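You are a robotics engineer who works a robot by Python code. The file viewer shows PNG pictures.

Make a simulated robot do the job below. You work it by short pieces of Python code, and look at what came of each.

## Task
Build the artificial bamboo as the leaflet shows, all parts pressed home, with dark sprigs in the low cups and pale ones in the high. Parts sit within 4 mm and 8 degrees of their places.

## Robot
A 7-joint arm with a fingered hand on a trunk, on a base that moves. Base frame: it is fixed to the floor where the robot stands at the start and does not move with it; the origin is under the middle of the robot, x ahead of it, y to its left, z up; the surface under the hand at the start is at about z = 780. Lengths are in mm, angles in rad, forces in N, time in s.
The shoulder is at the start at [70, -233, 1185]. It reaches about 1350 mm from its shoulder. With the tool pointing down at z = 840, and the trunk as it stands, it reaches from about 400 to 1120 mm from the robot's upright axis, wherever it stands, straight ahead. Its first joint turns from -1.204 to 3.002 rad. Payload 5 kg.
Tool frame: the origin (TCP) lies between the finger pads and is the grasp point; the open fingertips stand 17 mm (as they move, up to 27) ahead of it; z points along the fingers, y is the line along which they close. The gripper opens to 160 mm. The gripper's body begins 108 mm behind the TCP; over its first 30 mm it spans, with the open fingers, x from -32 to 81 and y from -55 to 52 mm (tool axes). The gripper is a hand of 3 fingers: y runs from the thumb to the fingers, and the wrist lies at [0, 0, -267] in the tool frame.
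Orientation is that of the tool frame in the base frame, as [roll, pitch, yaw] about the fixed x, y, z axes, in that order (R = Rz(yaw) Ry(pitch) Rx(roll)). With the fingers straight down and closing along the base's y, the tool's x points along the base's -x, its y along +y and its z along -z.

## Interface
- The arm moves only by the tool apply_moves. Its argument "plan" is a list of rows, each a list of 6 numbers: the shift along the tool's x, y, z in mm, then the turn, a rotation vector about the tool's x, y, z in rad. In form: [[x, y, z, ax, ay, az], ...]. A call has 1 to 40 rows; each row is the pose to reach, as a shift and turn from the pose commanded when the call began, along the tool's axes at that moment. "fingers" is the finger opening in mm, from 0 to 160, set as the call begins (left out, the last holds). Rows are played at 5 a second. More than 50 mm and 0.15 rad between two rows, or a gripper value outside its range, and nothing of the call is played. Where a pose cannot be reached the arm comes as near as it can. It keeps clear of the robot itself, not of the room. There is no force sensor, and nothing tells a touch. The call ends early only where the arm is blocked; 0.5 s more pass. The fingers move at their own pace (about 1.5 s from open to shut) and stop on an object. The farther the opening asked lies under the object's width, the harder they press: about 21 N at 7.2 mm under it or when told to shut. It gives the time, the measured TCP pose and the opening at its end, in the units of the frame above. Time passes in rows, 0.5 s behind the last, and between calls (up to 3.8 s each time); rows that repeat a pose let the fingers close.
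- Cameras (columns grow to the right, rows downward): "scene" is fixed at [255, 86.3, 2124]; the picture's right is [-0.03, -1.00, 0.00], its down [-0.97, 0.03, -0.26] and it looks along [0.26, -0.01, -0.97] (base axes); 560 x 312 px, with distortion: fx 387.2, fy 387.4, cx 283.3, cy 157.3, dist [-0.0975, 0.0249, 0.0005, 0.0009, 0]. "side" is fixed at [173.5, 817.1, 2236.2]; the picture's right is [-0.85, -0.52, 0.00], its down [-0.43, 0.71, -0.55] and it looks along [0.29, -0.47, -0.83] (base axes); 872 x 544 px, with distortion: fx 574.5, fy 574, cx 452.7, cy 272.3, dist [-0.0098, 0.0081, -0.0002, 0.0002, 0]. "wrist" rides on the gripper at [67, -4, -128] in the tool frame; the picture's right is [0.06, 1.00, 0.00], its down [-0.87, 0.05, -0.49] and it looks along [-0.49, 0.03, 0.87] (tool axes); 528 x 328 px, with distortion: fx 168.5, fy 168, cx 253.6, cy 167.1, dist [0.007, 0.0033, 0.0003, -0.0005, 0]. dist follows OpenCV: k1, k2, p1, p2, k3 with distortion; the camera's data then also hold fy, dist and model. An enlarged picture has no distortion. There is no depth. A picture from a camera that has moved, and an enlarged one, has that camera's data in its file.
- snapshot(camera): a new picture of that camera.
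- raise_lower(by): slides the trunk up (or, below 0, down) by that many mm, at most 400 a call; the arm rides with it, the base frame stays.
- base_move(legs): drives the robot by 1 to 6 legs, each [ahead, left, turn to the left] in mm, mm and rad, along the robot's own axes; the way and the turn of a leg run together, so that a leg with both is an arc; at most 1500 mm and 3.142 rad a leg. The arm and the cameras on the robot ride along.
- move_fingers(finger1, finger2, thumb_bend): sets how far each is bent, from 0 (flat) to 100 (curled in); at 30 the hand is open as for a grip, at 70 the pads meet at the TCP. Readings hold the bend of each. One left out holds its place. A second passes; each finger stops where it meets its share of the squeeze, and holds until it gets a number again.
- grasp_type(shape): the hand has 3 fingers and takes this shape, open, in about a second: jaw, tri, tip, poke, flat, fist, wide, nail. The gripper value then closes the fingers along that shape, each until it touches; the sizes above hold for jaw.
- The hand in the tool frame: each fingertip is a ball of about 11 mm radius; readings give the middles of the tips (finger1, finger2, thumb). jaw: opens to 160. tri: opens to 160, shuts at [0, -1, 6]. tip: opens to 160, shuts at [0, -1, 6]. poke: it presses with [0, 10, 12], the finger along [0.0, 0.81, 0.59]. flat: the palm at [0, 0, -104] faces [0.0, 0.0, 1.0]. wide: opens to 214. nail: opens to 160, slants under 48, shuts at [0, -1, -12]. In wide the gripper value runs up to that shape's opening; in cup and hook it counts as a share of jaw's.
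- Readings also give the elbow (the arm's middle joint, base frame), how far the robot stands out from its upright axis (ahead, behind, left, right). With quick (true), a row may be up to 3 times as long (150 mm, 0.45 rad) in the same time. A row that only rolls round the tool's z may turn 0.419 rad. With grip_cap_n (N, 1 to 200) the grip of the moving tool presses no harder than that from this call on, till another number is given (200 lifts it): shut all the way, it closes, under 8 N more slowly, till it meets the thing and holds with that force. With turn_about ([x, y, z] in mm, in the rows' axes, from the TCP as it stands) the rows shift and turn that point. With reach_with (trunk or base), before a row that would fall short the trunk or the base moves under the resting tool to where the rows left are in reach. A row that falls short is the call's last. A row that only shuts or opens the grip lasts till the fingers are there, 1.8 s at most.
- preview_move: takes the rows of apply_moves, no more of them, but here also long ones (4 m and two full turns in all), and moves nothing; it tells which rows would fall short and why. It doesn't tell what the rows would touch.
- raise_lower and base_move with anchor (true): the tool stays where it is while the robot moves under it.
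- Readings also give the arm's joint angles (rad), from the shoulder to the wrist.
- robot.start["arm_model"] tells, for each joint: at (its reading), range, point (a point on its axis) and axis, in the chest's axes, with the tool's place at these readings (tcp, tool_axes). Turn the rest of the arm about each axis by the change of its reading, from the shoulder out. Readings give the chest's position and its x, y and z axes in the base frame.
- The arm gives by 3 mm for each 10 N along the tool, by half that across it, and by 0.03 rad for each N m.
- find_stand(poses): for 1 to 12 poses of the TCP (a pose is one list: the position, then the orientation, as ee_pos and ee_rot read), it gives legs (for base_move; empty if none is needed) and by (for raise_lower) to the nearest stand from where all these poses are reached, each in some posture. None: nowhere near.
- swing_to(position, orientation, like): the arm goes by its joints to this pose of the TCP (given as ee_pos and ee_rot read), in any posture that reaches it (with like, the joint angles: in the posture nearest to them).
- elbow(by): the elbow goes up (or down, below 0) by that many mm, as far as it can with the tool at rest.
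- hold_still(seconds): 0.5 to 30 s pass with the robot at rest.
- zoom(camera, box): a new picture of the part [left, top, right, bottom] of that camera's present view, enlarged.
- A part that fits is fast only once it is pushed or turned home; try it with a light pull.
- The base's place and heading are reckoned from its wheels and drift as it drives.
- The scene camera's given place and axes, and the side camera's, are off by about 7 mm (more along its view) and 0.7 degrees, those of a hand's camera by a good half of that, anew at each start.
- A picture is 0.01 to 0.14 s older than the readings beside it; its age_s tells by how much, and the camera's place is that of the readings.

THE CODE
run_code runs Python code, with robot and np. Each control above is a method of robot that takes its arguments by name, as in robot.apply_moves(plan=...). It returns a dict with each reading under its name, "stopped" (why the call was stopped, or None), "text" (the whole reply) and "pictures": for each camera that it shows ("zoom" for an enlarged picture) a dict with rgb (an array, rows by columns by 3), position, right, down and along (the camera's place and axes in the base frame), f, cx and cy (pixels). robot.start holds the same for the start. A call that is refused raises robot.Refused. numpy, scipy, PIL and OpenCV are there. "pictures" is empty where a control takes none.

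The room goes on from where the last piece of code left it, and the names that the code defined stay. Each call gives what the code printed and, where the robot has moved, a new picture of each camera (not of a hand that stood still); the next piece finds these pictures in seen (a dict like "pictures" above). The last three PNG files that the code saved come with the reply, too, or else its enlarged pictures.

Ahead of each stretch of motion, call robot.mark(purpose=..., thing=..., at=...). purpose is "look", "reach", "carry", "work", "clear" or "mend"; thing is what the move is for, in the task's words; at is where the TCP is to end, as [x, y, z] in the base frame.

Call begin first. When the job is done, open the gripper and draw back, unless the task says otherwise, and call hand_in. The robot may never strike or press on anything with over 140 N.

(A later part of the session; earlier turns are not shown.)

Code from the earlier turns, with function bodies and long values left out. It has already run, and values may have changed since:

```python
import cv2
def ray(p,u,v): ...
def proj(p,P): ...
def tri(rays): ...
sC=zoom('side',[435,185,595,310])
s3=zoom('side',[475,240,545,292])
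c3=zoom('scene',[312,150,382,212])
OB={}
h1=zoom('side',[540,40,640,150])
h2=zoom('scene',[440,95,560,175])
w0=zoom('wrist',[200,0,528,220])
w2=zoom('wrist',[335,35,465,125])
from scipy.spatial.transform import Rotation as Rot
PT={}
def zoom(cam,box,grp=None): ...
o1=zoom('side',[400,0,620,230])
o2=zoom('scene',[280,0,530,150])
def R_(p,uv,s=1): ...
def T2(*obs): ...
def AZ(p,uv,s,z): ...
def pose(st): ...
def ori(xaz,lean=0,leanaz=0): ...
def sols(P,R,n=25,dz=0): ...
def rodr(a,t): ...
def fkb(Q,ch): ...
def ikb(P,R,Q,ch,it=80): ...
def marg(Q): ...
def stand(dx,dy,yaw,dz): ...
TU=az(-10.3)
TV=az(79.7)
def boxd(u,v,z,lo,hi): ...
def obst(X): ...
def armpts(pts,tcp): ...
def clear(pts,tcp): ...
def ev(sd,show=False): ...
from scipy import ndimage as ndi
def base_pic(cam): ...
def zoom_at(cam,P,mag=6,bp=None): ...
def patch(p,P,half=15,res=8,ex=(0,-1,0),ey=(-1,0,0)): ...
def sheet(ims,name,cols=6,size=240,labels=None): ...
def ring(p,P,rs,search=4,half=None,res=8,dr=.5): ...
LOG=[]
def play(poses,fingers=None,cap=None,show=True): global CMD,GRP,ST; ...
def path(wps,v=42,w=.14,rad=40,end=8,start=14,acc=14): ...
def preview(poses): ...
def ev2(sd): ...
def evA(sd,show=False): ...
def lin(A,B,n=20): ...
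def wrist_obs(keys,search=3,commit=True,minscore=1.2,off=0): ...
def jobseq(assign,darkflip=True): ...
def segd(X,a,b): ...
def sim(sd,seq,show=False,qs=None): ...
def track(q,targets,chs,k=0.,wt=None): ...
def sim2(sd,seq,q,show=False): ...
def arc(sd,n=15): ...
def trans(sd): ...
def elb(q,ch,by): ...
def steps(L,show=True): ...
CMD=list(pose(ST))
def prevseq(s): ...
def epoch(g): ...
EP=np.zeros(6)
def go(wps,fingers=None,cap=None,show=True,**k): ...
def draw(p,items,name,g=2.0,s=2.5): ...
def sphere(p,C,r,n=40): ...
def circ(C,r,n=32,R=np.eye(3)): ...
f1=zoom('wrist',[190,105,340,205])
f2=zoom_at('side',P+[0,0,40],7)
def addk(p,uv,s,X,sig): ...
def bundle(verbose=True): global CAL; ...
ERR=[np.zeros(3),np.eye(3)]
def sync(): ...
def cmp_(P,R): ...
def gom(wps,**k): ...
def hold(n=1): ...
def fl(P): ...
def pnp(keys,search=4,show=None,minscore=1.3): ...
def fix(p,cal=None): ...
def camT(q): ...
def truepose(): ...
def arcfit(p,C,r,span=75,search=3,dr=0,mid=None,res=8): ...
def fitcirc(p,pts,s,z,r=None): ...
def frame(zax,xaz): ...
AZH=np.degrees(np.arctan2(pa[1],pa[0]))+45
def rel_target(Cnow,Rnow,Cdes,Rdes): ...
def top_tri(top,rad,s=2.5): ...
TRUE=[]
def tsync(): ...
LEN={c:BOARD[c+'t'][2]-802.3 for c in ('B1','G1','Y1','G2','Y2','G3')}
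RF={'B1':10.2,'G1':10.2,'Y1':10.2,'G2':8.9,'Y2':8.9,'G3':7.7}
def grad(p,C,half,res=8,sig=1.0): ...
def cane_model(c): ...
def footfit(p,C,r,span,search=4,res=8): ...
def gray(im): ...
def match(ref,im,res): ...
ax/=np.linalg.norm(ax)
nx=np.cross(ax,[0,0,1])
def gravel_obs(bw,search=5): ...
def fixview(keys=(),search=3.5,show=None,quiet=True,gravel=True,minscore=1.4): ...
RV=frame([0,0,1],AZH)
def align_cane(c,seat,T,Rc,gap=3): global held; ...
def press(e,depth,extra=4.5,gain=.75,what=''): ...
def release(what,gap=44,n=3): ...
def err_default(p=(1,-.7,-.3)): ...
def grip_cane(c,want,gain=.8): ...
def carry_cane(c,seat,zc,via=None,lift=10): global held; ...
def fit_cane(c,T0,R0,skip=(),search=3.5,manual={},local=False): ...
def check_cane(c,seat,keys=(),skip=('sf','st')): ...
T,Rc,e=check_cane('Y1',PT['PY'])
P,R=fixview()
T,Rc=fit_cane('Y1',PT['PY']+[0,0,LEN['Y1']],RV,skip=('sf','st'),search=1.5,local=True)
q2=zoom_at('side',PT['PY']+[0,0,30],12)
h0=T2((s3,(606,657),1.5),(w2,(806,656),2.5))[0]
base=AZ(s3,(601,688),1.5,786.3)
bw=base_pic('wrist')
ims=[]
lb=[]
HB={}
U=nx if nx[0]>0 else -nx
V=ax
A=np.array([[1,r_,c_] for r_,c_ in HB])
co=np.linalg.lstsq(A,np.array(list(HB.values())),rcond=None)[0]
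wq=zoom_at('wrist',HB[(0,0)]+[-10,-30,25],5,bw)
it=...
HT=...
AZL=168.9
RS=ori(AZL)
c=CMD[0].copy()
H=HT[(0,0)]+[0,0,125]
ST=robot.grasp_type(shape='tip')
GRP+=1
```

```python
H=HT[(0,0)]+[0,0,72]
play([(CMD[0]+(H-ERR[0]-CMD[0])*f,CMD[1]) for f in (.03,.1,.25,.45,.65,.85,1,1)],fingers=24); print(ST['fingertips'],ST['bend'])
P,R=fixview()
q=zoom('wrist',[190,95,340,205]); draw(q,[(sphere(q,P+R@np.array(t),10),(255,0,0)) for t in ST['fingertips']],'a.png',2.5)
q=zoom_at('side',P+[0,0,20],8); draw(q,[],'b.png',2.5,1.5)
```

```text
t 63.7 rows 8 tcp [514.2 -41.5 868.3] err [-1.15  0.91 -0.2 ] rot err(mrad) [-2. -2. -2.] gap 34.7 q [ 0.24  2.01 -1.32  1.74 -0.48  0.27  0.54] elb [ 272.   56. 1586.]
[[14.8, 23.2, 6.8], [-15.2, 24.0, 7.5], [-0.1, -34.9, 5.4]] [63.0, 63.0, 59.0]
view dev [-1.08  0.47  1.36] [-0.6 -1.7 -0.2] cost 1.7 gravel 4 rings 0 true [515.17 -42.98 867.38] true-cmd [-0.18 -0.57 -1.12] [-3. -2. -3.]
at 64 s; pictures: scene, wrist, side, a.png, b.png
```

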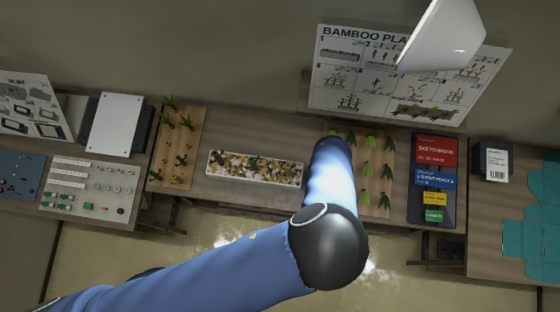

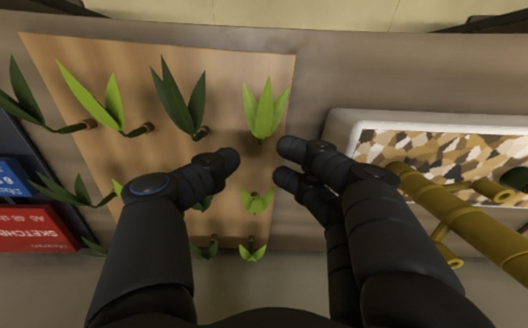

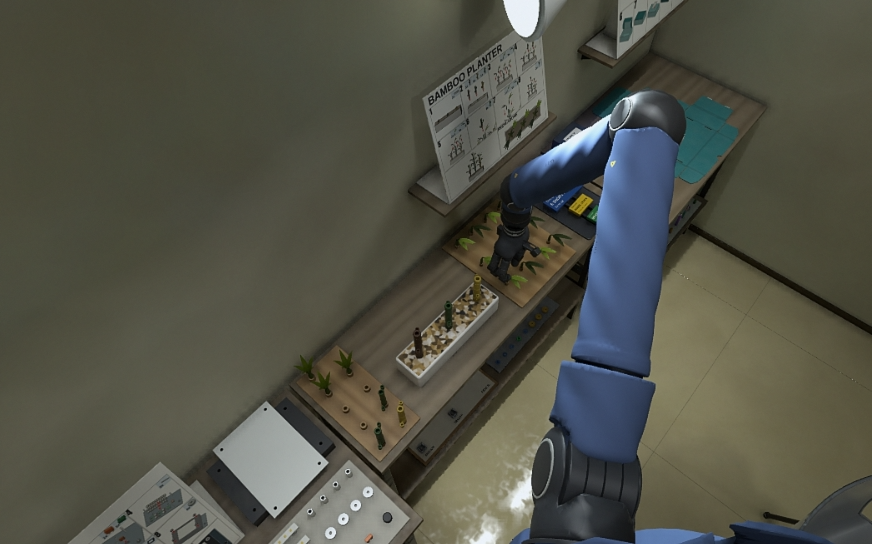

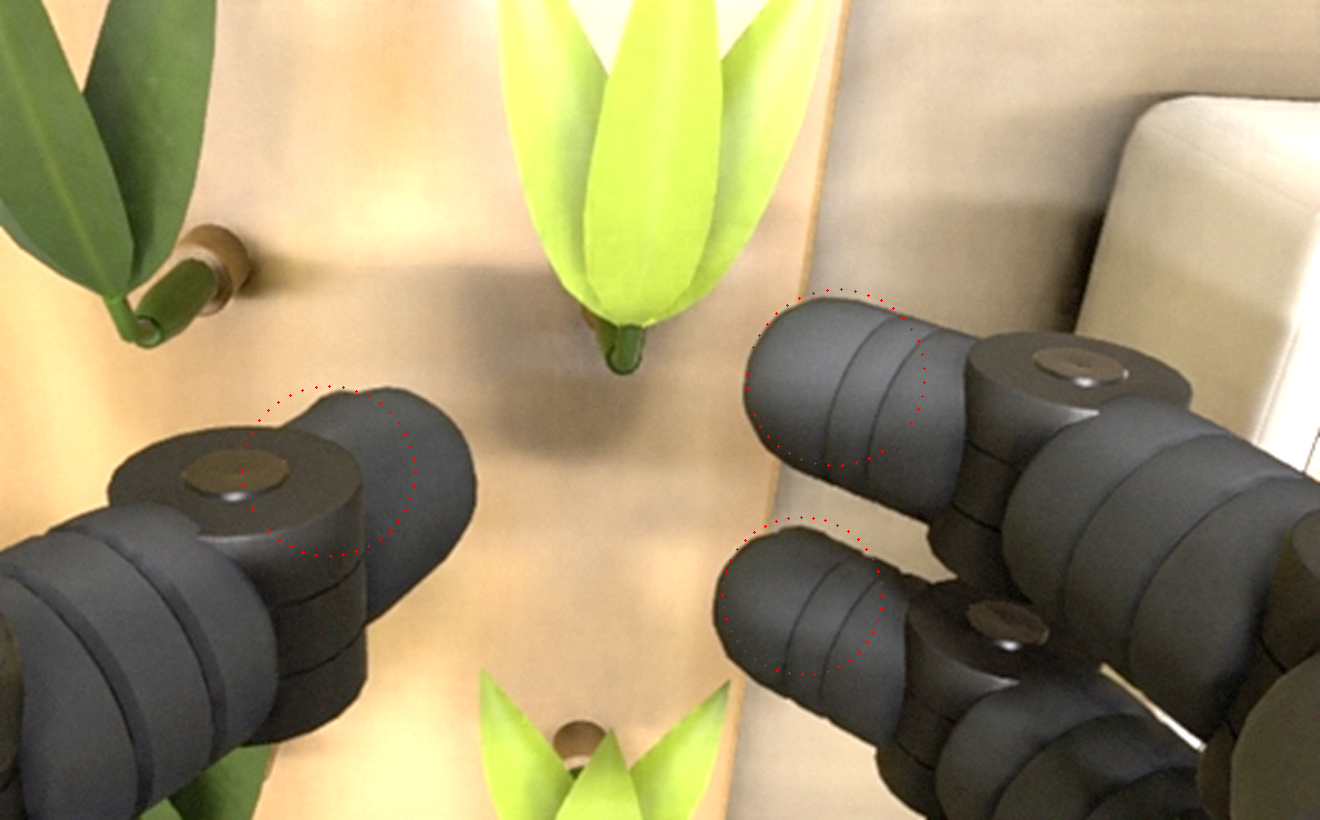

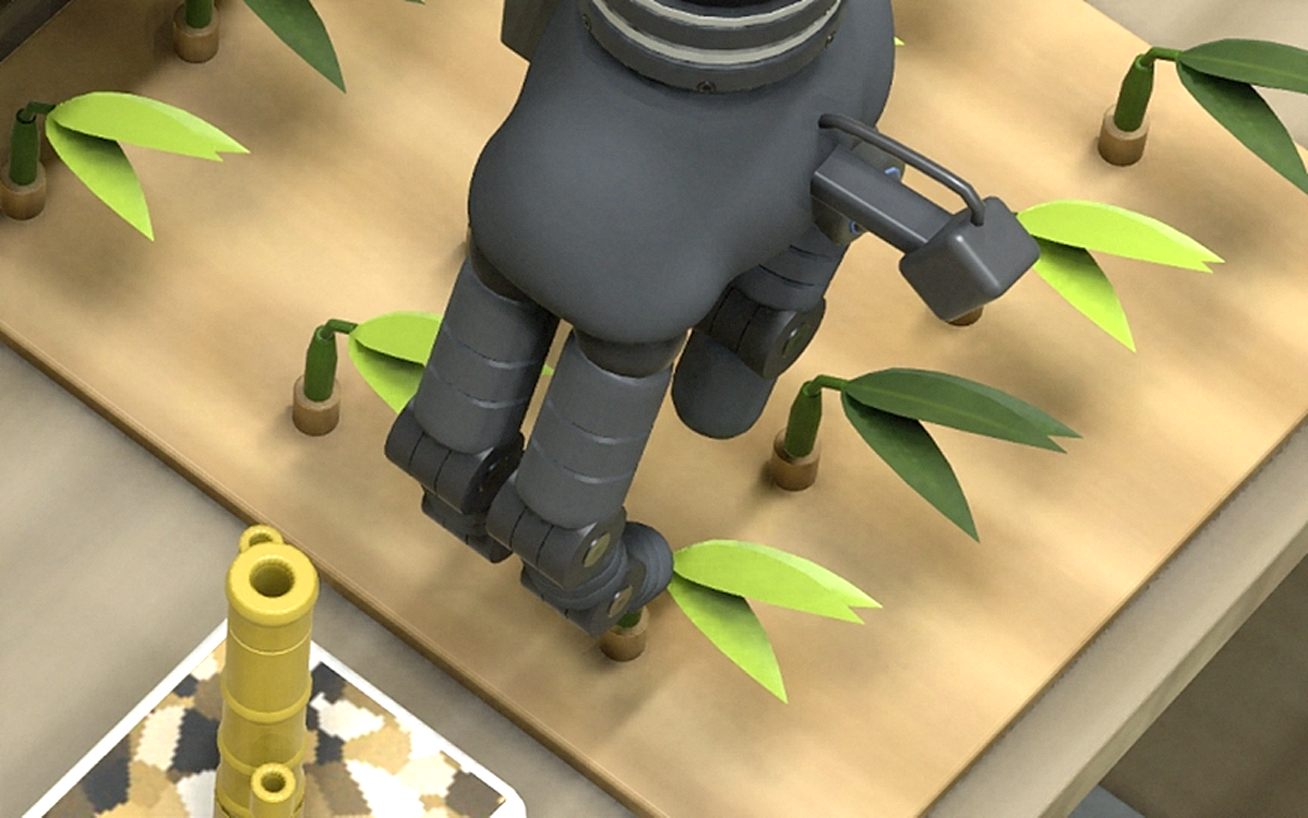

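```python
def toolplane(p,uv,s,P,R,x):
    o,d=R_(p,uv,s); o=R.T@(o-P); d=R.T@d; return o+d*(x-o[0])/d[0]
P,R=truepose(); qs_=q; qw_=zoom('wrist',[190,95,340,205])
print('f1 distal joint',[R.T@(X-P) for X in [T2((qs_,(620,598),1.5),(qw_,(1080,364),2.5))[0]]])
print('thumb distal joint',[R.T@(X-P) for X in [T2((qs_,(793,338),1.5),(qw_,(235,472),2.5))[0]]])
print('f1 mid joint',toolplane(qs_,(597,549),1.5,P,R,27.5),'f2 distal',toolplane(qw_,(1008,622),2.5,P,R,-2.5))
print('f1 root',toolplane(qs_,(630,345),1.5,P,R,15),'thumb mid',toolplane(qs_,(893,173),1.5,P,R,13))
Pf,Rf=LOG[1][2],LOG[1][3]
print('gap47: f1 distal',Rf.T@(T2((f2,(565,695),1.5),(f1,(1230,330),2.5))[0]-Pf),'mid',toolplane(f2,(492,666),1.5,Pf,Rf,27.5),'thumb distal',toolplane(f1,(137,438),2.5,Pf,Rf,13),'thumb mid',toolplane(f2,(888,220),1.5,Pf,Rf,13))
P0_,R0_=pose(robot.start)
print('open: f1 distal',R0_.T@(T2((h1,(585,620),1.5),(w0,(815,563),2.5))[0]-P0_),'mid',R0_.T@(T2((h1,(626,515),1.5),(w0,(917,675),2.5))[0]-P0_))
full=zoom('wrist',[100,100,430,328]); draw(full,[],'a.png',3,2.5)
```

```text
f1 distal joint [array([ 25.34,  42.19, -12.58])]
thumb distal joint [array([ 10.3 , -40.19, -16.38])]
f1 mid joint [ 27.5  58.  -54.3] f2 distal [ -2.5   40.58 -16.1 ]
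f1 root [  15.     36.55 -100.88] thumb mid [ 13.   -67.91 -57.91]
gap47: f1 distal [ 26.15  51.64 -14.22] mid [ 27.5   62.46 -56.63] thumb distal [ 13.   -42.34 -20.35] thumb mid [ 13.   -65.25 -50.87]
Traceback (most recent call last):
  File "code60", line 12, in <module>
    print('open: f1 distal',R0_.T@(T2((h1,(585,620),1.5),(w0,(815,563),2.5))[0]-P0_),'mid',R0_.T@(T2((h1,(626,515),1.5),(w0,(917,675),2.5))[0]-P0_))
                                   ~~^^^^^^^^^^^^^^^^^^^^^^^^^^^^^^^^^^^^^^^
  File "code12", line 3, in T2
    def T2(*obs): return tri([R_(*o) for o in obs])
                              ~~^^^^
  File "code12", line 2, in R_
    def R_(p,uv,s=1): return ray(fix(p),(uv[0]+.5)/s-.5,(uv[1]+.5)/s-.5)
                                 ~~~^^^
  File "code39", line 4, in fix
    d=(cal or CAL)[p['cam']]
                   ~^^^^^^^
KeyError: 'cam'
at 64 s; pictures: 479_zoom.png
```

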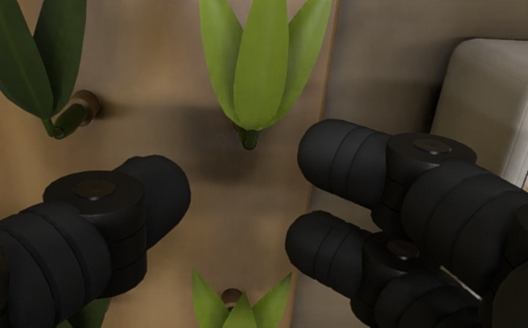

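```python
RL=frame([0,0,1],AZL); SM={}
for kind,nm,rc,lb_ in (('pale','s31',(0,0),((663,577),(420,440))),('dark','s32',(0,1),((893,353),(671,480)))):
    m={f'tip{i}':RL.T@(PT[f'{nm}_{i}']-HT[rc]) for i in range(3)}
    m['base']=RL.T@(T2((s3,lb_[0],1.5),(c3,lb_[1],2.5))[0]-HT[rc]); SM[kind]=m; print(kind,m)
def sprig_cloud(kind):
    m=SM[kind]; P=[[0,0,z] for z in range(-8,27,4)]+[[2,0,30],[6,0,34]]; r=[2.2,2.2]+[4]*6+[3,1.5,1.5]
    for i in range(3):
        a,b=m['base'],m[f'tip{i}']; d=b-a; w=np.cross(d,[0,0,1]); w/=np.linalg.norm(w)
        for t in np.linspace(.08,1,12):
            c=a+d*t+[0,0,5*np.sin(np.pi*t)]; h=7.5*np.sin(np.pi*t**.75)
            for s in (-1,0,1): P.append(c+w*h*s); r.append(.7)
    return np.array(P,float),np.array(r)
SC={k:sprig_cloud(k) for k in SM}
def cane_cloud(c,T):
    Mo=cane_model(c); P=[[0,0,-z] for z in np.arange(8,LEN[c],5)]; r=[RF[c]]*len(P)
    for a in np.linspace(0,6.28,8)[:-1]: P.append([(RF[c]-2)*np.cos(a),(RF[c]-2)*np.sin(a),-2]); r.append(2)
    for k in 'hl':
        for dz in (4,8,12): P.append(Mo[k]-[0,0,dz]); r.append(5)
    return T+np.array(P)@RV.T,np.array(r)
def hand_cloud(y1,y2,yt):
    P=[];r=[];tag=[]
    for nm,x,y in (('f1',15,y1),('f2',-15,y2),('th',0,yt)):
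        J=[(y,6),(y+18-max(0,y-34)*.3,-13.5),(58+.47*(y-23.6),-55),(38,-108)] if nm!='th' else [(y,4.5),(y-13,-16),(-66+.55*(y+28),-53),(-42,-108)]
        for i in range(3):
            for t in np.linspace(0,1,6)[:-1]:
                a=np.array(J[i])*(1-t)+np.array(J[i+1])*t; P.append([x,*a]); r.append((10 if nm!='th' else 10.8) if i==0 else (14.5 if t==0 else 11.5)); tag.append(nm+('t' if i==0 and t<.5 else ''))
    for y in (-35,0,35): P.append([0,y,-132]); r.append(30); tag.append('palm')
    P.append([70,-4,-133]); r.append(17); tag.append('cam')
    return np.array(P,float),np.array(r),np.array(tag)
PINCH=np.array([-7.5,0,5.2])
def pinch_pose(B,leafaz,alpha=35,lean=0,h=11):
    R=ori(leafaz+alpha,lean,leafaz); return np.array(B)+[0,0,h]-R@PINCH,R
def cl(pose_,hc,obs,skip=()):
    P,R=pose_; X=P+hc[0]@R.T; out={}
    for nm,(Q,r) in obs.items():
        D=np.linalg.norm(X[:,None]-Q[None],axis=2)-hc[1][:,None]-r[None]; i=D.min(1).argmin(); out[nm]=(round(D.min(),1),hc[2][i])
    k=sorted(out,key=lambda k:out[k][0])[:3]; return [(a,float(out[a][0]),str(out[a][1])) for a in k]
def sprig_at(kind,B,a,leafonly=False):
    Q,r=SC[kind]; s=slice(9,None) if leafonly else slice(None); return (B+Q[s]@frame([0,0,1],a).T,r[s])
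KIND=lambda rc:'pale' if rc[1]%2==0 else 'dark'
SOCK={'B':'PB','G':'PG','Y':'PY'}
CT={}
for c,below in (('B1',None),('G1',None),('Y1',None),('G2','G1'),('Y2','Y1'),('G3','G2')): CT[c]=(CT[below] if below else PT[SOCK[c[0]]])+[0,0,LEN[c]]
CUP={c+k:CT[c]+RV@cane_model(c)[k] for c in CT for k in 'hl'}
g=np.array([[u,v,z] for u in np.arange(-42,43,6) for v in (-162,) for z in np.arange(790,853,6)]); PLANTER=(np.array([PT['PG'][0],PT['PG'][1],0])+g[:,:1]*U+g[:,1:2]*V+g[:,2:]*[0,0,1],np.zeros(len(g)))
for yu in (28,36,45):
  print('unused finger at',yu)
  for al in (25,35):
    for rc,L in (((0,0),0),((1,0),10),((2,0),28),((0,1),0),((2,1),28)):
        obs={k:sprig_at(KIND(k),HT[k],AZL,k==rc) for k in HT if k[1]>=rc[1] and not(k[1]==rc[1] and k[0]<rc[0])}; obs['planter']=PLANTER; obs['Y1']=cane_cloud('Y1',CT['Y1'])
        print('  pick',al,rc,cl(pinch_pose(HT[rc],AZL,al,L),hand_cloud(yu,20,-20),obs))
  for cup,lv in (('Y1h',1),('G1h',1),('B1h',1),('Y1l',1),('G1l',1),('B1l',1),('Y2l',2),('G2h',2)):
    for L in (0,28):
        obs={c:cane_cloud(c,CT[c]) for c in CT if int(c[1])<=lv}
        for k in CUP:
            if int(k[1])<=lv and k!=cup: obs[k]=sprig_at('pale' if k[2]=='h' else 'dark',CUP[k],AZH+(0 if k[2]=='h' else 180))
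        Q,r=obs[cup[:2]]; obs[cup[:2]]=(Q[:-6],r[:-6])
        print('  put',cup,L,cl(pinch_pose(CUP[cup],AZH+(0 if cup[2]=='h' else 180),35,L),hand_cloud(yu,11,-11),obs))
```

```text
pale {'tip0': array([ 60.6 , -18.72,  46.83]), 'tip1': array([66.86, -0.33, 67.65]), 'tip2': array([60.94, 18.12, 46.89]), 'base': array([11.44, -1.21, 39.75])}
dark {'tip0': array([ 66.55, -20.77,  47.01]), 'tip1': array([73.9 , -0.46, 71.1 ]), 'tip2': array([66.9 , 20.02, 48.18]), 'base': array([11.53, -1.05, 38.74])}
unused finger at 28
  pick 25 (0, 0) [((1, 1), -3.6, 'th'), ((0, 0), 7.2, 'f1'), ((0, 1), 19.3, 'th')]
  pick 25 (1, 0) [((2, 1), 4.5, 'th'), ((1, 0), 9.2, 'f1'), ((1, 1), 16.7, 'th')]
  pick 25 (2, 0) [((2, 1), 8.1, 'th'), ((2, 0), 12.5, 'f1'), ((1, 1), 33.0, 'cam')]
  pick 25 (0, 1) [((1, 2), 1.7, 'th'), ((0, 1), 6.3, 'f1'), ((1, 1), 18.3, 'th')]
  pick 25 (2, 1) [((2, 2), 7.1, 'th'), ((2, 1), 9.4, 'f1'), ((1, 2), 32.8, 'cam')]
  pick 35 (0, 0) [((1, 1), -3.4, 'th'), ((0, 0), -0.9, 'f1'), ((1, 0), 18.0, 'th')]
  pick 35 (1, 0) [((2, 1), 0.2, 'th'), ((1, 0), 1.0, 'f1'), ((2, 0), 20.5, 'th')]
  pick 35 (2, 0) [((2, 0), 8.7, 'f1'), ((2, 1), 15.6, 'th'), ((1, 1), 34.4, 'cam')]
  pick 35 (0, 1) [((0, 1), -1.9, 'f1'), ((1, 2), -1.2, 'th'), ((1, 1), 12.9, 'th')]
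  pick 35 (2, 1) [((2, 1), 4.1, 'f1'), ((2, 2), 14.8, 'th'), ((1, 2), 34.0, 'cam')]
  put Y1h 0 [('G1h', 4.5, 'th'), ('Y1', 6.4, 'tht'), ('Y1l', 37.7, 'tht')]
  put Y1h 28 [('Y1', 6.9, 'tht'), ('G1h', 20.1, 'th'), ('Y1l', 38.0, 'tht')]
  put G1h 0 [('B1h', -0.6, 'th'), ('G1', 6.4, 'tht'), ('Y1l', 25.0, 'f2')]
  put G1h 28 [('G1', 6.9, 'tht'), ('B1h', 16.1, 'th'), ('Y1l', 26.0, 'f2')]
  put B1h 0 [('B1', 6.4, 'tht'), ('G1l', 27.9, 'f2'), ('B1l', 37.4, 'tht')]
  put B1h 28 [('B1', 6.9, 'tht'), ('G1l', 27.7, 'f2'), ('G1h', 30.6, 'f1')]
  put Y1l 0 [('Y1', 4.6, 'th'), ('G1h', 10.8, 'f2'), ('G1', 26.3, 'f1')]
  put Y1l 28 [('Y1', 7.0, 'tht'), ('G1', 11.7, 'f2'), ('G1h', 19.8, 'f2')]
  put G1l 0 [('G1', 4.6, 'th'), ('Y1l', 11.7, 'th'), ('B1h', 12.9, 'f2')]
  put G1l 28 [('G1', 7.0, 'tht'), ('B1', 10.8, 'f2'), ('Y1l', 18.7, 'th')]
  put B1l 0 [('B1', 4.5, 'th'), ('G1l', 16.3, 'th'), ('B1h', 29.0, 'th')]
  put B1l 28 [('B1', 6.9, 'tht'), ('G1l', 22.3, 'th'), ('B1h', 36.9, 'tht')]
  put Y2l 0 [('Y2', 5.9, 'th'), ('G2h', 13.2, 'f2'), ('Y1l', 19.1, 'f1t')]
  put Y2l 28 [('Y1l', 6.8, 'f1t'), ('Y2', 8.3, 'tht'), ('G2', 12.1, 'f2')]
  put G2h 0 [('G2', 7.7, 'tht'), ('G1h', 26.7, 'f1t'), ('Y2l', 28.2, 'f2')]
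  put G2h 28 [('G2', 8.2, 'tht'), ('G1h', 13.6, 'f1t'), ('Y2l', 27.9, 'f2')]
unused finger at 36
  pick 25 (0, 0) [((1, 1), -3.6, 'th'), ((0, 0), 12.3, 'f1'), ((0, 1), 19.3, 'th')]
  pick 25 (1, 0) [((2, 1), 4.5, 'th'), ((1, 0), 13.9, 'f1'), ((1, 1), 16.7, 'th')]
  pick 25 (2, 0) [((2, 1), 8.1, 'th'), ((2, 0), 15.0, 'tht'), ((1, 1), 33.0, 'cam')]
  pick 25 (0, 1) [((1, 2), 1.7, 'th'), ((0, 1), 11.3, 'f1'), ((1, 1), 18.3, 'th')]
  pick 25 (2, 1) [((2, 2), 7.1, 'th'), ((2, 1), 12.2, 'f1'), ((1, 2), 32.8, 'cam')]
  pick 35 (0, 0) [((1, 1), -3.4, 'th'), ((0, 0), 3.6, 'f1'), ((1, 0), 18.0, 'th')]
  pick 35 (1, 0) [((2, 1), 0.2, 'th'), ((1, 0), 5.2, 'f1'), ((2, 0), 20.5, 'th')]
  pick 35 (2, 0) [((2, 0), 12.4, 'f1'), ((2, 1), 15.6, 'th'), ((1, 1), 34.4, 'cam')]
  pick 35 (0, 1) [((1, 2), -1.2, 'th'), ((0, 1), 2.3, 'f1'), ((1, 1), 12.9, 'th')]
  pick 35 (2, 1) [((2, 1), 7.1, 'f1'), ((2, 2), 14.8, 'th'), ((1, 2), 34.0, 'cam')]
  put Y1h 0 [('G1h', 4.5, 'th'), ('Y1', 6.4, 'tht'), ('Y1l', 37.7, 'tht')]
  put Y1h 28 [('Y1', 6.9, 'tht'), ('G1h', 20.1, 'th'), ('Y1l', 38.0, 'tht')]
  put G1h 0 [('B1h', -0.6, 'th'), ('G1', 6.4, 'tht'), ('Y1l', 25.0, 'f2')]
  put G1h 28 [('G1', 6.9, 'tht'), ('B1h', 16.1, 'th'), ('Y1l', 26.0, 'f2')]
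  put B1h 0 [('B1', 6.4, 'tht'), ('G1l', 27.9, 'f2'), ('G1', 32.0, 'f1')]
  put B1h 28 [('B1', 6.9, 'tht'), ('G1', 26.3, 'f1'), ('G1h', 26.8, 'f1')]
  put Y1l 0 [('Y1', 4.6, 'th'), ('G1h', 10.8, 'f2'), ('G1', 23.3, 'f1')]
  put Y1l 28 [('Y1', 7.0, 'tht'), ('G1', 11.7, 'f2'), ('G1h', 19.8, 'f2')]
  put G1l 0 [('G1', 4.6, 'th'), ('Y1l', 11.7, 'th'), ('B1h', 12.9, 'f2')]
  put G1l 28 [('G1', 7.0, 'tht'), ('B1', 10.8, 'f2'), ('Y1l', 18.7, 'th')]
  put B1l 0 [('B1', 4.5, 'th'), ('G1l', 16.3, 'th'), ('B1h', 29.0, 'th')]
  put B1l 28 [('B1', 6.9, 'tht'), ('G1l', 22.3, 'th'), ('B1h', 36.9, 'tht')]
  put Y2l 0 [('Y2', 5.9, 'th'), ('G2h', 13.2, 'f2'), ('Y1l', 18.7, 'f1t')]
  put Y2l 28 [('Y1l', 5.5, 'f1t'), ('Y2', 8.3, 'tht'), ('G2', 12.1, 'f2')]
  put G2h 0 [('G2', 7.7, 'tht'), ('G1h', 26.5, 'f1t'), ('Y2l', 28.2, 'f2')]
  put G2h 28 [('G2', 8.2, 'tht'), ('G1h', 11.8, 'f1t'), ('Y2h', 26.9, 'f1')]
unused finger at 45
  pick 25 (0, 0) [((1, 1), -3.6, 'th'), ((0, 0), 15.7, 'tht'), ((0, 1), 19.3, 'th')]
  pick 25 (1, 0) [((2, 1), 4.5, 'th'), ((1, 0), 15.4, 'tht'), ((1, 1), 16.7, 'th')]
  pick 25 (2, 0) [((2, 1), 8.1, 'th'), ((2, 0), 15.0, 'tht'), ((1, 1), 33.0, 'cam')]
  pick 25 (0, 1) [((1, 2), 1.7, 'th'), ((0, 1), 15.7, 'tht'), ((1, 1), 18.3, 'th')]
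  pick 25 (2, 1) [((2, 2), 7.1, 'th'), ((2, 1), 15.0, 'tht'), ((1, 2), 32.8, 'cam')]
  pick 35 (0, 0) [((1, 1), -3.4, 'th'), ((0, 0), 8.0, 'f1'), ((1, 0), 18.0, 'th')]
  pick 35 (1, 0) [((2, 1), 0.2, 'th'), ((1, 0), 9.4, 'f1'), ((2, 0), 20.5, 'th')]
  pick 35 (2, 0) [((2, 0), 13.9, 'tht'), ((2, 1), 15.6, 'th'), ((1, 1), 34.4, 'cam')]
  pick 35 (0, 1) [((1, 2), -1.2, 'th'), ((0, 1), 6.5, 'f1'), ((1, 1), 12.9, 'th')]
  pick 35 (2, 1) [((2, 1), 10.2, 'f1'), ((2, 2), 14.8, 'th'), ((1, 2), 34.0, 'cam')]
  put Y1h 0 [('G1h', 4.5, 'th'), ('Y1', 6.4, 'tht'), ('Y1l', 37.7, 'tht')]
  put Y1h 28 [('Y1', 6.9, 'tht'), ('G1h', 20.1, 'th'), ('Y1l', 38.0, 'tht')]
  put G1h 0 [('B1h', -0.6, 'th'), ('G1', 6.4, 'tht'), ('Y1', 23.8, 'f1')]
  put G1h 28 [('G1', 6.9, 'tht'), ('B1h', 16.1, 'th'), ('Y1', 20.9, 'f1')]
  put B1h 0 [('B1', 6.4, 'tht'), ('G1', 27.1, 'f1'), ('G1l', 27.9, 'f2')]
  put B1h 28 [('B1', 6.9, 'tht'), ('G1', 20.9, 'f1'), ('G1h', 22.7, 'f1')]
  put Y1l 0 [('Y1', 4.6, 'th'), ('G1h', 10.8, 'f2'), ('G1', 20.2, 'f1')]
  put Y1l 28 [('Y1', 7.0, 'tht'), ('G1', 11.7, 'f2'), ('G1h', 19.8, 'f2')]
  put G1l 0 [('G1', 4.6, 'th'), ('Y1l', 11.7, 'th'), ('B1h', 12.9, 'f2')]
  put G1l 28 [('G1', 7.0, 'tht'), ('B1', 10.8, 'f2'), ('Y1l', 18.7, 'th')]
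  put B1l 0 [('B1', 4.5, 'th'), ('G1l', 16.3, 'th'), ('B1h', 29.0, 'th')]
  put B1l 28 [('B1', 6.9, 'tht'), ('G1l', 22.3, 'th'), ('B1h', 36.9, 'tht')]
  put Y2l 0 [('Y2', 5.9, 'th'), ('G2h', 13.2, 'f2'), ('G2', 17.7, 'f1')]
  put Y2l 28 [('Y1l', 7.8, 'f1t'), ('Y2', 8.3, 'tht'), ('G2', 12.1, 'f2')]
  put G2h 0 [('G2', 7.7, 'tht'), ('Y2l', 28.2, 'f2'), ('G1h', 28.3, 'f1t')]
  put G2h 28 [('G2', 8.2, 'tht'), ('G1h', 12.8, 'f1t'), ('Y2', 22.2, 'f1')]
at 64 s; pictures: none, as the robot has not moved
```

```python
h1['cam']='side'; h2['cam']='scene'
Ps=P0_-np.array([EP[0]-EP[2]*(P0_[1]-650),EP[1]+EP[2]*P0_[0],0])
for nm,a,b in (('cable in',(893,203),(885,568)),('top far',(914,243),(852,618)),('low',(870,283),(788,597)),('top r',(930,222),(905,618)),('back box',(553,112),(748,150))):
    X,e=T2((h1,a,1.5),(h2,b,2.2)); print(nm,R0_.T@(X-Ps),round(e[0],1))
for a,b in (((422,760),(122,541)),((820,409),(912,637)),((291,676),(148,353))):
    X=T2((o1,a,1.5),(o2,b,2.3))[0]; print(X,X@TU,X@TV)
X=T2((sC,(195,195),1.5),(o2,(122,541),2.3)); print(X,X[0]@TU)
for z in (1100,1105,1110): X2=AZ(sC,(195,213),1.5,z); print(z,X2)
for k in ('lfTL','lfBL','lfBR'): print(k,PT[k],PT[k]@TU,PT[k]@TV)
for k in CUP: print(k,CUP[k],round(CUP[k]@TU),round(CUP[k]@TV))
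for t in TRUE: print(t[0],t[2]-t[0],t[4]-t[2])
```

```text
cable in [  71.29   -8.55 -155.7 ] 0.2
top far [  83.41   -1.48 -148.77] 0.0
low [  73.29    3.51 -131.63] 0.3
top r [  83.66  -16.36 -147.71] 0.1
back box [ -51.07    2.81 -153.72] 0.4
[ 662.95   56.86 1124.59] 642.0959076112248 174.47711748916026
[ 581.63 -416.01 1121.1 ] 646.637718364392 -305.3144265569685
[ 790.73   34.49 1118.36] 771.8159874502842 175.32182257913036
(array([ 663.43,   56.7 , 1121.07]), [0.8436596566271565, 0.8436596566272111]) 642.6012430348738
1100 [ 668.92   49.78 1100.  ]
1105 [ 666.75   53.16 1105.  ]
1110 [ 664.57   56.53 1110.  ]
lfTL [ 742.42    9.93 1415.76] 728.6808680768152 142.51526514038432
lfBL [ 671.83   22.81 1120.25] 656.9299163160592 142.56681061755967
lfBR [ 598.48 -393.15 1120.25] 659.1299932952627 -279.80749560475766
B1h [604.84 291.31 953.67] 543 395
B1l [577.4  331.43 931.14] 509 429
G1h [583.57 177.97 940.11] 542 279
G1l [556.13 218.08 916.18] 508 314
Y1h [562.29  64.65 934.04] 542 164
Y1l [534.86 104.76 910.28] 508 199
G2h [ 583.57  177.97 1027.04] 542 279
G2l [ 556.13  218.08 1002.84] 508 314
Y2h [ 562.29   64.65 1012.98] 542 164
Y2l [534.86 104.76 988.9 ] 508 199
G3h [ 583.57  177.97 1103.52] 542 279
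G3l [ 556.13  218.08 1079.58] 508 314
[672.09 439.19 890.97] [ 3.02  0.05 -0.93] [-1.12  1.26  0.56]
[669.54 438.25 890.97] [ 1.52 -0.13 -0.76] [-0.56  0.38  1.  ]
[669.54 438.25 890.97] [ 1.5  -0.09 -0.76] [-0.54  0.34  1.  ]
[566.48 195.71 979.51] [-0.4  -1.18 -1.24] [-1.28  0.57  1.34]
[566.48 195.71 979.51] [-0.52 -0.97 -0.98] [-1.16  0.36  1.07]
[568.34 195.93 971.59] [ 0.62 -0.78  0.69] [-1.06  0.45  0.22]
[567.62 194.77 948.53] [ 1.37 -1.11  5.14] [-1.    1.04 -0.07]
[618.71 526.36 886.05] [-0.19 -0.3  -0.81] [-0.42  0.34  0.17]
[620.3  526.39 886.05] [ 0.92  0.18 -1.24] [-0.82 -0.57  0.29]
[545.01  79.65 973.26] [ 0.71 -0.22  1.01] [-1.22  2.07  0.13]
[545.97  78.82 963.73] [-0.71  0.49  1.54] [-0.36  1.48  0.42]
[545.97  78.82 941.85] [ 0.8  -1.21  5.5 ] [-1.87  1.49  0.24]
[515.35 -42.41 868.5 ] [-0.18 -0.57 -1.12] [-0.97  1.48  0.92]
at 64 s; pictures: none, as the robot has not moved
```

```python
def green(im):
    a=im.astype(np.float32)+3; return (a[...,1]-.5*(a[...,0]+a[...,2])*0-np.maximum(a[...,0],a[...,2]))/a[...,1]
def viewpatch(p,X,dirv,half=5,res=16):
    """patch square to the line of sight, with dirv pointing up"""
    n=X-fix(p)['position']; n/=np.linalg.norm(n); up=dirv-n*(dirv@n); up/=np.linalg.norm(up); ex=np.cross(n,up)
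    return patch(p,X,half,res,ex,-up),ex,up
def tipfit(p,X,dirv,search=3,res=16):
    half=search+5; im,ex,up=viewpatch(p,X,dirv,half,res); g=ndi.gaussian_filter(green(im),1.5); c0=half*res
    # wedge template: inside green, just outside not
    best=None; n=int(search*res); offs=np.arange(-n,n+1,2)
    t=np.linspace(.5,4.5,12)
    yy,xx=np.meshgrid(offs,offs,indexing='ij')
    def samp(dx,dy): return ndi.map_coordinates(g,[c0+yy[...,None]+dy*res,c0+xx[...,None]+dx*res],order=1)
    E={}
    for a in np.radians(np.arange(-44,45,4)):
        dx,dy=np.sin(a),np.cos(a); E[round(np.degrees(a))]=(samp(t*dx-.22*dy,t*dy+.22*dx)-samp(t*dx+.22*dy,t*dy-.22*dx)).mean(-1)
    for a in E:
        for b in E:
            if 12<=b-a<=56:
                s=np.minimum(E[b],-E[a])+.5*(E[b]-E[a]); i=np.unravel_index(s.argmax(),s.shape)
                if best is None or s[i]>best[0]: best=(s[i],xx[i],yy[i])
    Q=X+ex*best[1]/res-up*best[2]/res
    v=np.clip((im/max(np.percentile(im,95),1))**.8*255,0,255).astype(np.uint8).copy(); cv2.circle(v,(int(c0+best[1]),int(c0+best[2])),2,(255,0,0),-1)
    tipfit.last=round(float(best[0]),3)
    return Q,proj(fix(p),Q)[0],v
bw=base_pic('wrist'); ims=[];lb=[]
for kind,rc in (('pale',(0,0)),('dark',(0,1))):
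    for i in range(3):
        X=HT[rc]+RL@SM[kind][f'tip{i}']; d=RL@(SM[kind][f'tip{i}']-SM[kind]['base'])-[0,0,12]; rays=[]
        for p in (s3,c3,zoom_at('wrist',X,6,bw)):
            Q,uv,v=tipfit(p,X,d,2); ims.append(v); lb.append(f'{kind}{i} {tipfit.last}'); rays.append(ray(fix(p),*uv))
        Y,e=tri(rays); print(kind,i,RL.T@(Y-HT[rc]),np.round(e,2)); SM[kind][f'tip{i}']=RL.T@(Y-HT[rc])
sheet(ims,'a.png',6,220,lb)
za=zoom_at('wrist',HT[(0,0)]+[0,0,27],12,bw); zb=zoom_at('wrist',HT[(0,1)]+[0,0,20],10,bw)
draw(za,[],'b.png',3,2); draw(zb,[(circ(HT[(0,1)],6),(255,0,0))],'c.png',3,2)
```

```text
pale 0 [ 60.8  -18.76  47.22] [0.23 0.25 0.09]
pale 1 [66.86 -0.46 67.92] [0.7  0.83 0.13]
pale 2 [60.98 17.74 47.8 ] [0.18 0.43 0.3 ]
dark 0 [ 66.07 -20.49  48.05] [0.51 1.29 0.79]
dark 1 [73.52 -1.18 73.24] [0.59 1.17 0.88]
dark 2 [66.79 18.9  50.7 ] [0.8  1.29 0.71]
at 64 s; pictures: a.png, b.png, c.png
```

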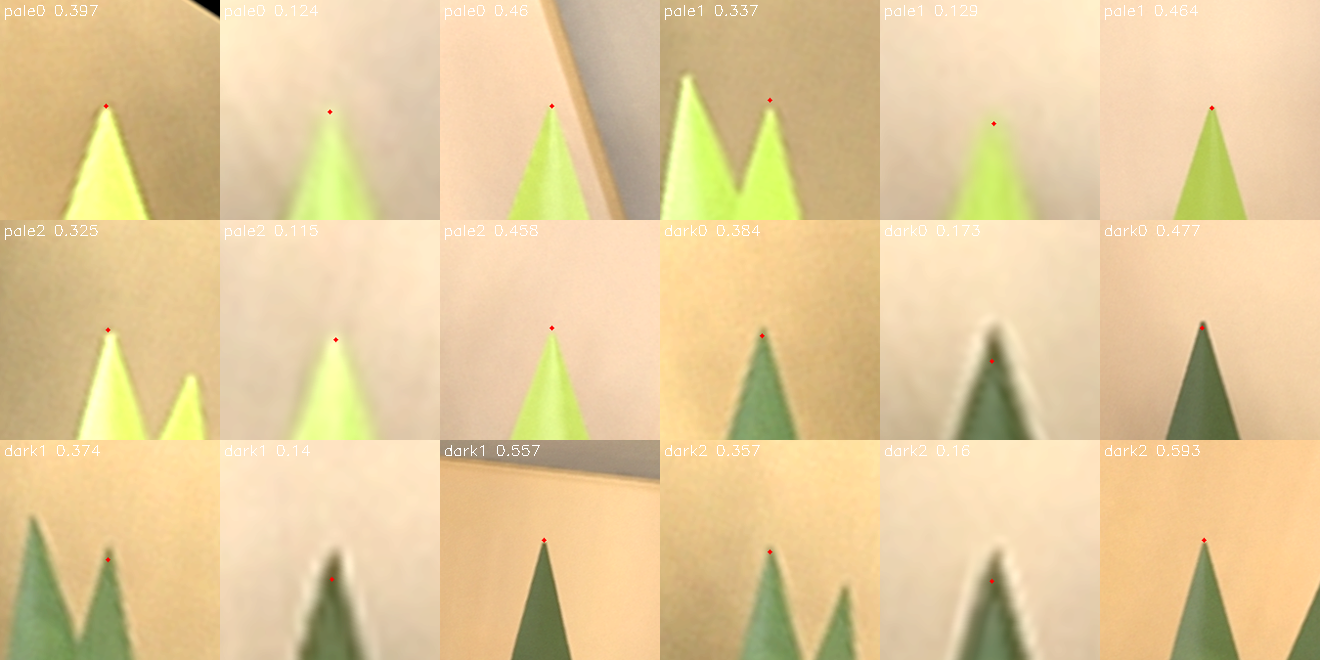

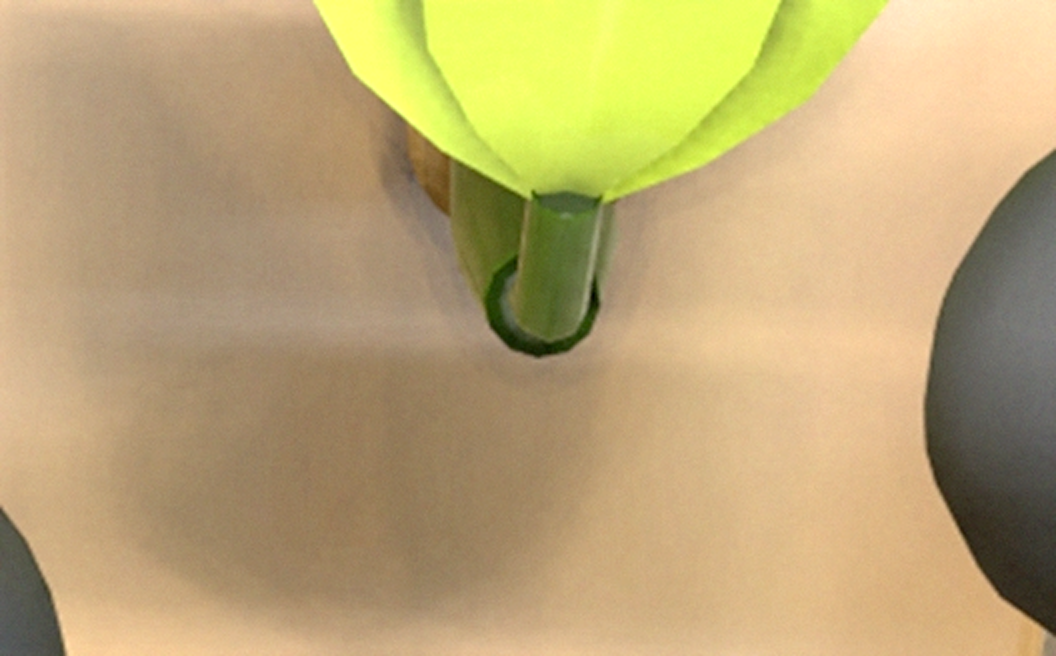

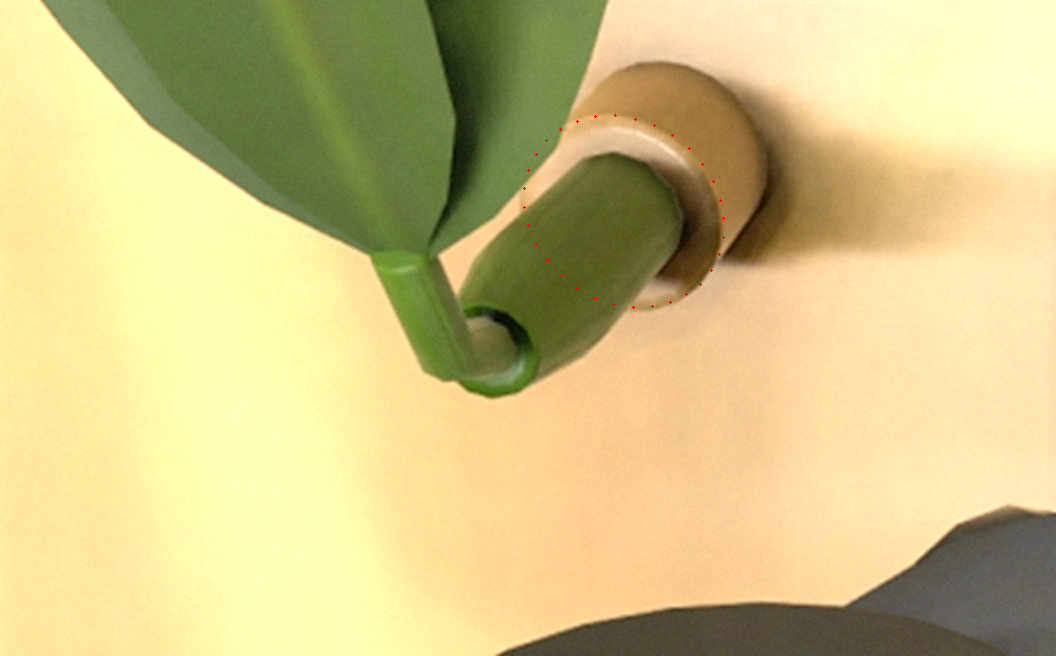

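```python
SID={'pale':[(817,769),(919,664),(943,642)],'dark':[(1068,558),(1184,441),(1205,420)]}
for kind,rc in (('pale',(0,0)),('dark',(0,1))):
    for i in range(3):
        X=HT[rc]+RL@SM[kind][f'tip{i}']; d=RL@(SM[kind][f'tip{i}']-SM[kind]['base'])-[0,0,12]
        p=zoom_at('wrist',X,6,bw); Q,uv,v=tipfit(p,X,d,2); Y,e=tri([ray(fix(p),*uv),R_(s3,SID[kind][i],1.5)]); SM[kind][f'tip{i}']=RL.T@(Y-HT[rc]); print(kind,i,SM[kind][f'tip{i}'],np.round(e,2))
for kind,rc,ob_ in (('pale',(0,0),((za,(543,305),2),(wq,(907,490),2.5),(s3,(619,578),1.5))),('dark',(0,1),((zb,(497,352),2),(wq,(235,422),2.5),(s3,(848,355),1.5)))):
    Y,e=T2(*ob_); SM[kind]['top']=RL.T@(Y-HT[rc]); print(kind,'top',SM[kind]['top'],np.round(e,2))
for kind,rc,ob_ in (('pale',(0,0),((za,(567,203),2),(wq,(852,421),2.5))),('dark',(0,1),((zb,(402,260),2),(wq,(135,347),2.5)))):
    Y,e=T2(*ob_); SM[kind]['base']=RL.T@(Y-HT[rc]); print(kind,'base',SM[kind]['base'],np.round(e,2))
SC={k:sprig_cloud(k) for k in SM}
# grasp frames. variant 'A': finger2 pinches, camera on the leaf side; 'B': finger1 pinches, camera on the cane side
def grasp_R(var,lean,roll=8):
    """tool axes in the sprig's frame (X leaf, Z up)"""
    a=np.array([-15,21,2.]) if var=='A' else np.array([15,21,2.]); a/=np.linalg.norm(a)   # thumb -> finger
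    z=np.array([0,0,1.]); z=z-a*(a@z); z/=np.linalg.norm(z); Tt=np.array([a,z,np.cross(a,z)]).T
    Y=np.array([0,-1.,0]) if var=='A' else np.array([0,1.,0]); Zs=np.array([0,0,-1.]); Ts=np.array([Y,Zs,np.cross(Y,Zs)]).T
    return rodr([0,0,1],np.radians(-roll if var=='A' else roll))@rodr([0,1,0],np.radians(lean))@Ts@Tt.T
PIN={'A':np.array([-7.5,-.3,5.]),'B':np.array([7.5,-.3,5.])}
def spose(B,leafaz,var,lean,roll=0,h=12,dx=0):
    F=frame([0,0,1],leafaz); R=F@grasp_R(var,lean,roll); return np.array(B)+F@[dx,0,h]-R@PIN[var],R
def hc_(var,y=20,yu=45): return hand_cloud(yu,y,-y) if var=='A' else hand_cloud(y,yu,-y)
LEFT=set(HT); PLACED={}; CANES=['B1','G1','Y1']
def world(pick=None,cup=None):
    obs={k:sprig_at(KIND(k),HT[k],AZL,k==pick) for k in LEFT}; obs['planter']=PLANTER
    for c in CANES:
        Q,r=cane_cloud(c,CT[c]); obs[c]=(Q[:-6],r[:-6]) if cup and cup[:2]==c else (Q,r)
    for k in PLACED: obs[k]=sprig_at('pale' if k[2]=='h' else 'dark',CUP[k],AZH+(0 if k[2]=='h' else 180))
    return obs
for L in (10,15,20,25):
    ps_=spose(HT[(0,0)],AZL,'A',L,8); print(L,ps_[1][:,0],cl(ps_,hc_('A'),world((0,0))),cl(spose(CUP['G1h'],AZH,'A',L),hc_('A'),world(None,'G1h')))
```

```text
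pale 0 [ 61.05 -18.89  47.4 ] [0.12 0.12]
pale 1 [67.13 -0.45 67.91] [0.03 0.03]
pale 2 [61.06 17.92 47.37] [0.1 0.1]
dark 0 [ 66.74 -20.54  47.42] [0.09 0.09]
dark 1 [74.09 -0.09 70.9 ] [0.07 0.07]
dark 2 [67.4  19.79 49.28] [0.23 0.23]
pale top [ 1.45 -0.5  27.98] [0.11 0.12 0.14]
dark top [ 1.68 -0.82 28.07] [0.03 0.07 0.1 ]
pale base [10.4  -0.53 38.44] [0.1 0.1]
dark base [10.28 -0.07 37.64] [0.22 0.22]
10 [-0.94 -0.29 -0.19] [((1, 1), 1.5, 'th'), ((0, 0), 13.9, 'f1'), ((0, 1), 17.2, 'th')] [('G1', 6.8, 'tht'), ('Y1', 23.7, 'f1'), ('B1', 69.9, 'th')]
15 [-0.92 -0.29 -0.25] [((1, 1), 6.4, 'th'), ((0, 0), 14.6, 'f1'), ((0, 1), 15.7, 'th')] [('G1', 6.8, 'tht'), ('Y1', 23.0, 'f1'), ('B1', 72.3, 'th')]
20 [-0.9  -0.3  -0.32] [((1, 1), 11.5, 'th'), ((0, 1), 13.8, 'th'), ((0, 0), 14.7, 'tht')] [('G1', 6.9, 'tht'), ('Y1', 22.8, 'f1'), ('B1', 74.0, 'th')]
25 [-0.87 -0.31 -0.38] [((0, 1), 12.1, 'th'), ((0, 0), 14.4, 'tht'), ((1, 1), 16.8, 'th')] [('G1', 6.9, 'tht'), ('Y1', 22.6, 'f1'), ('B1', 75.6, 'th')]
at 64 s; pictures: 492_zoom.png, 493_zoom.png, 494_zoom.png
```

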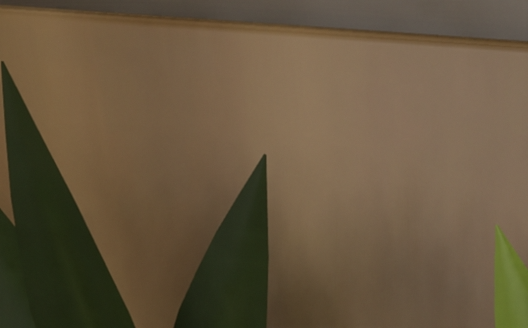

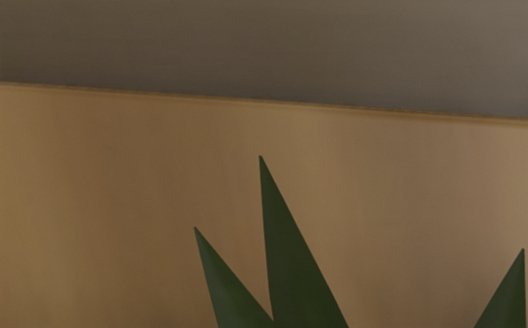

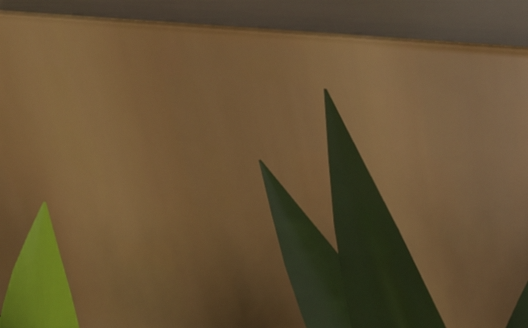

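```python
Ry=rodr([0,1,0],np.radians(-2.6)); CM={}
m={k:Ry@(v-[.2,-.5,0]) for k,v in SM['pale'].items()}
for k in ('top','base','tip1'): m[k][1]=0
m['top'][0]=0; t_=(m['tip2']+m['tip0']*[1,-1,1])/2; m['tip2']=t_; m['tip0']=t_*[1,-1,1]; CM['pale']=m
sc_=np.mean([np.linalg.norm(SM['dark'][f'tip{i}']-SM['dark']['base'])/np.linalg.norm(SM['pale'][f'tip{i}']-SM['pale']['base']) for i in range(3)])
CM['dark']={k:(m['base']+(v-m['base'])*sc_ if 'tip' in k else v.copy()) for k,v in m.items()}; print(CM,sc_)
A_=np.array([CM['dark'][k] for k in m]);B_=np.array([SM['dark'][k] for k in m]); r_,_=Rot.align_vectors(B_-B_.mean(0),A_-A_.mean(0)); print(np.degrees(r_.as_rotvec()),r_.apply(A_-A_.mean(0))+B_.mean(0)-B_,'seat',r_.apply(-A_.mean(0))+B_.mean(0))
for k in HT: HT[k]=HT[k]+RL@[0,-.35,0]
def fingers(**k):
    global ST,GRP
    ST=robot.move_fingers(**k); GRP+=1; print('bend',ST['bend'],'tips',ST['fingertips'],'gap',ST['finger_gap'])
tsync()
robot.mark(purpose='reach',thing='pale sprig',at=fl(HT[(0,0)]+[0,0,17]))
fingers(finger1=53,finger2=64.5,thumb_bend=65)
G,RG=spose(HT[(0,0)],AZL,'A',20,8,dx=.7)
def check_path(ps,hc,obs):
    return sorted([cl((P+ERR[0],R),hc,obs)[0] for P,R in ps],key=lambda x:x[1])[:2]
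W=[cmp_(G+[0,0,32],RG),cmp_(G,RG)]; ps=path(W,rad=15); print(check_path(ps,hc_('A'),world((0,0))))
assert check_path(ps,hc_('A'),world((0,0)))[0][1]>2
go(W,rad=15)
P,R=fixview(); print('pinch',RL.T@(P+R@PIN['A']-HT[(0,0)]))
q=zoom('wrist',[170,60,380,220]); X=HT[(0,0)]
draw(q,[([X+RL@(v+[0,.35,0]) for v in SM['pale'].values()],(255,0,0)),(circ(X,6),(0,0,255))],'a.png',2.5)
```

```text
{'pale': {'tip0': array([ 58.64, -18.41,  50.1 ]), 'tip1': array([63.78,  0.  , 70.87]), 'tip2': array([58.64, 18.41, 50.1 ]), 'base': array([ 8.45,  0.  , 38.86]), 'top': array([ 0.  ,  0.  , 28.01])}, 'dark': {'tip0': array([ 64.78, -20.66,  51.47]), 'tip1': array([70.55,  0.  , 74.79]), 'tip2': array([64.78, 20.66, 51.47]), 'base': array([ 8.45,  0.  , 38.86]), 'top': array([ 0.  ,  0.  , 28.01])}} 1.1222621177905758
[1.23 2.59 0.48] [[ 0.62 -0.31  0.3 ]
 [-0.07 -0.55  0.3 ]
 [-0.36  0.67 -0.66]
 [ 0.08 -0.36  0.48]
 [-0.26  0.56 -0.42]] seat [ 0.16  0.33 -0.32]
bend [53.0, 64.0, 65.0] tips [[14.9, 44.0, 7.3], [-15.1, 21.5, 6.3], [-0.6, -21.6, 4.8]] gap 52.8
[((0, 0), 8.9, 'f2'), ((0, 0), 9.1, 'f1t')]
t 67.1 rows 9 tcp [506.4 -41.9 817.6] err [0.04 1.25 4.94] rot err(mrad) [ 7. -1. -3.] gap 52.1 q [ 0.28  1.98 -1.64  1.82  0.1   0.    0.04] elb [ 258.   38. 1562.]
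view dev [0. 0. 0.] [0. 0. 0.] cost 0.0 gravel 0 rings 0 true [506.4 -41.9 817.6] true-cmd [0.04 1.25 4.94] [ 7. -1. -3.]
pinch [ 0.84 -1.85 18.07]
at 67 s; pictures: scene, wrist, side, a.png
```

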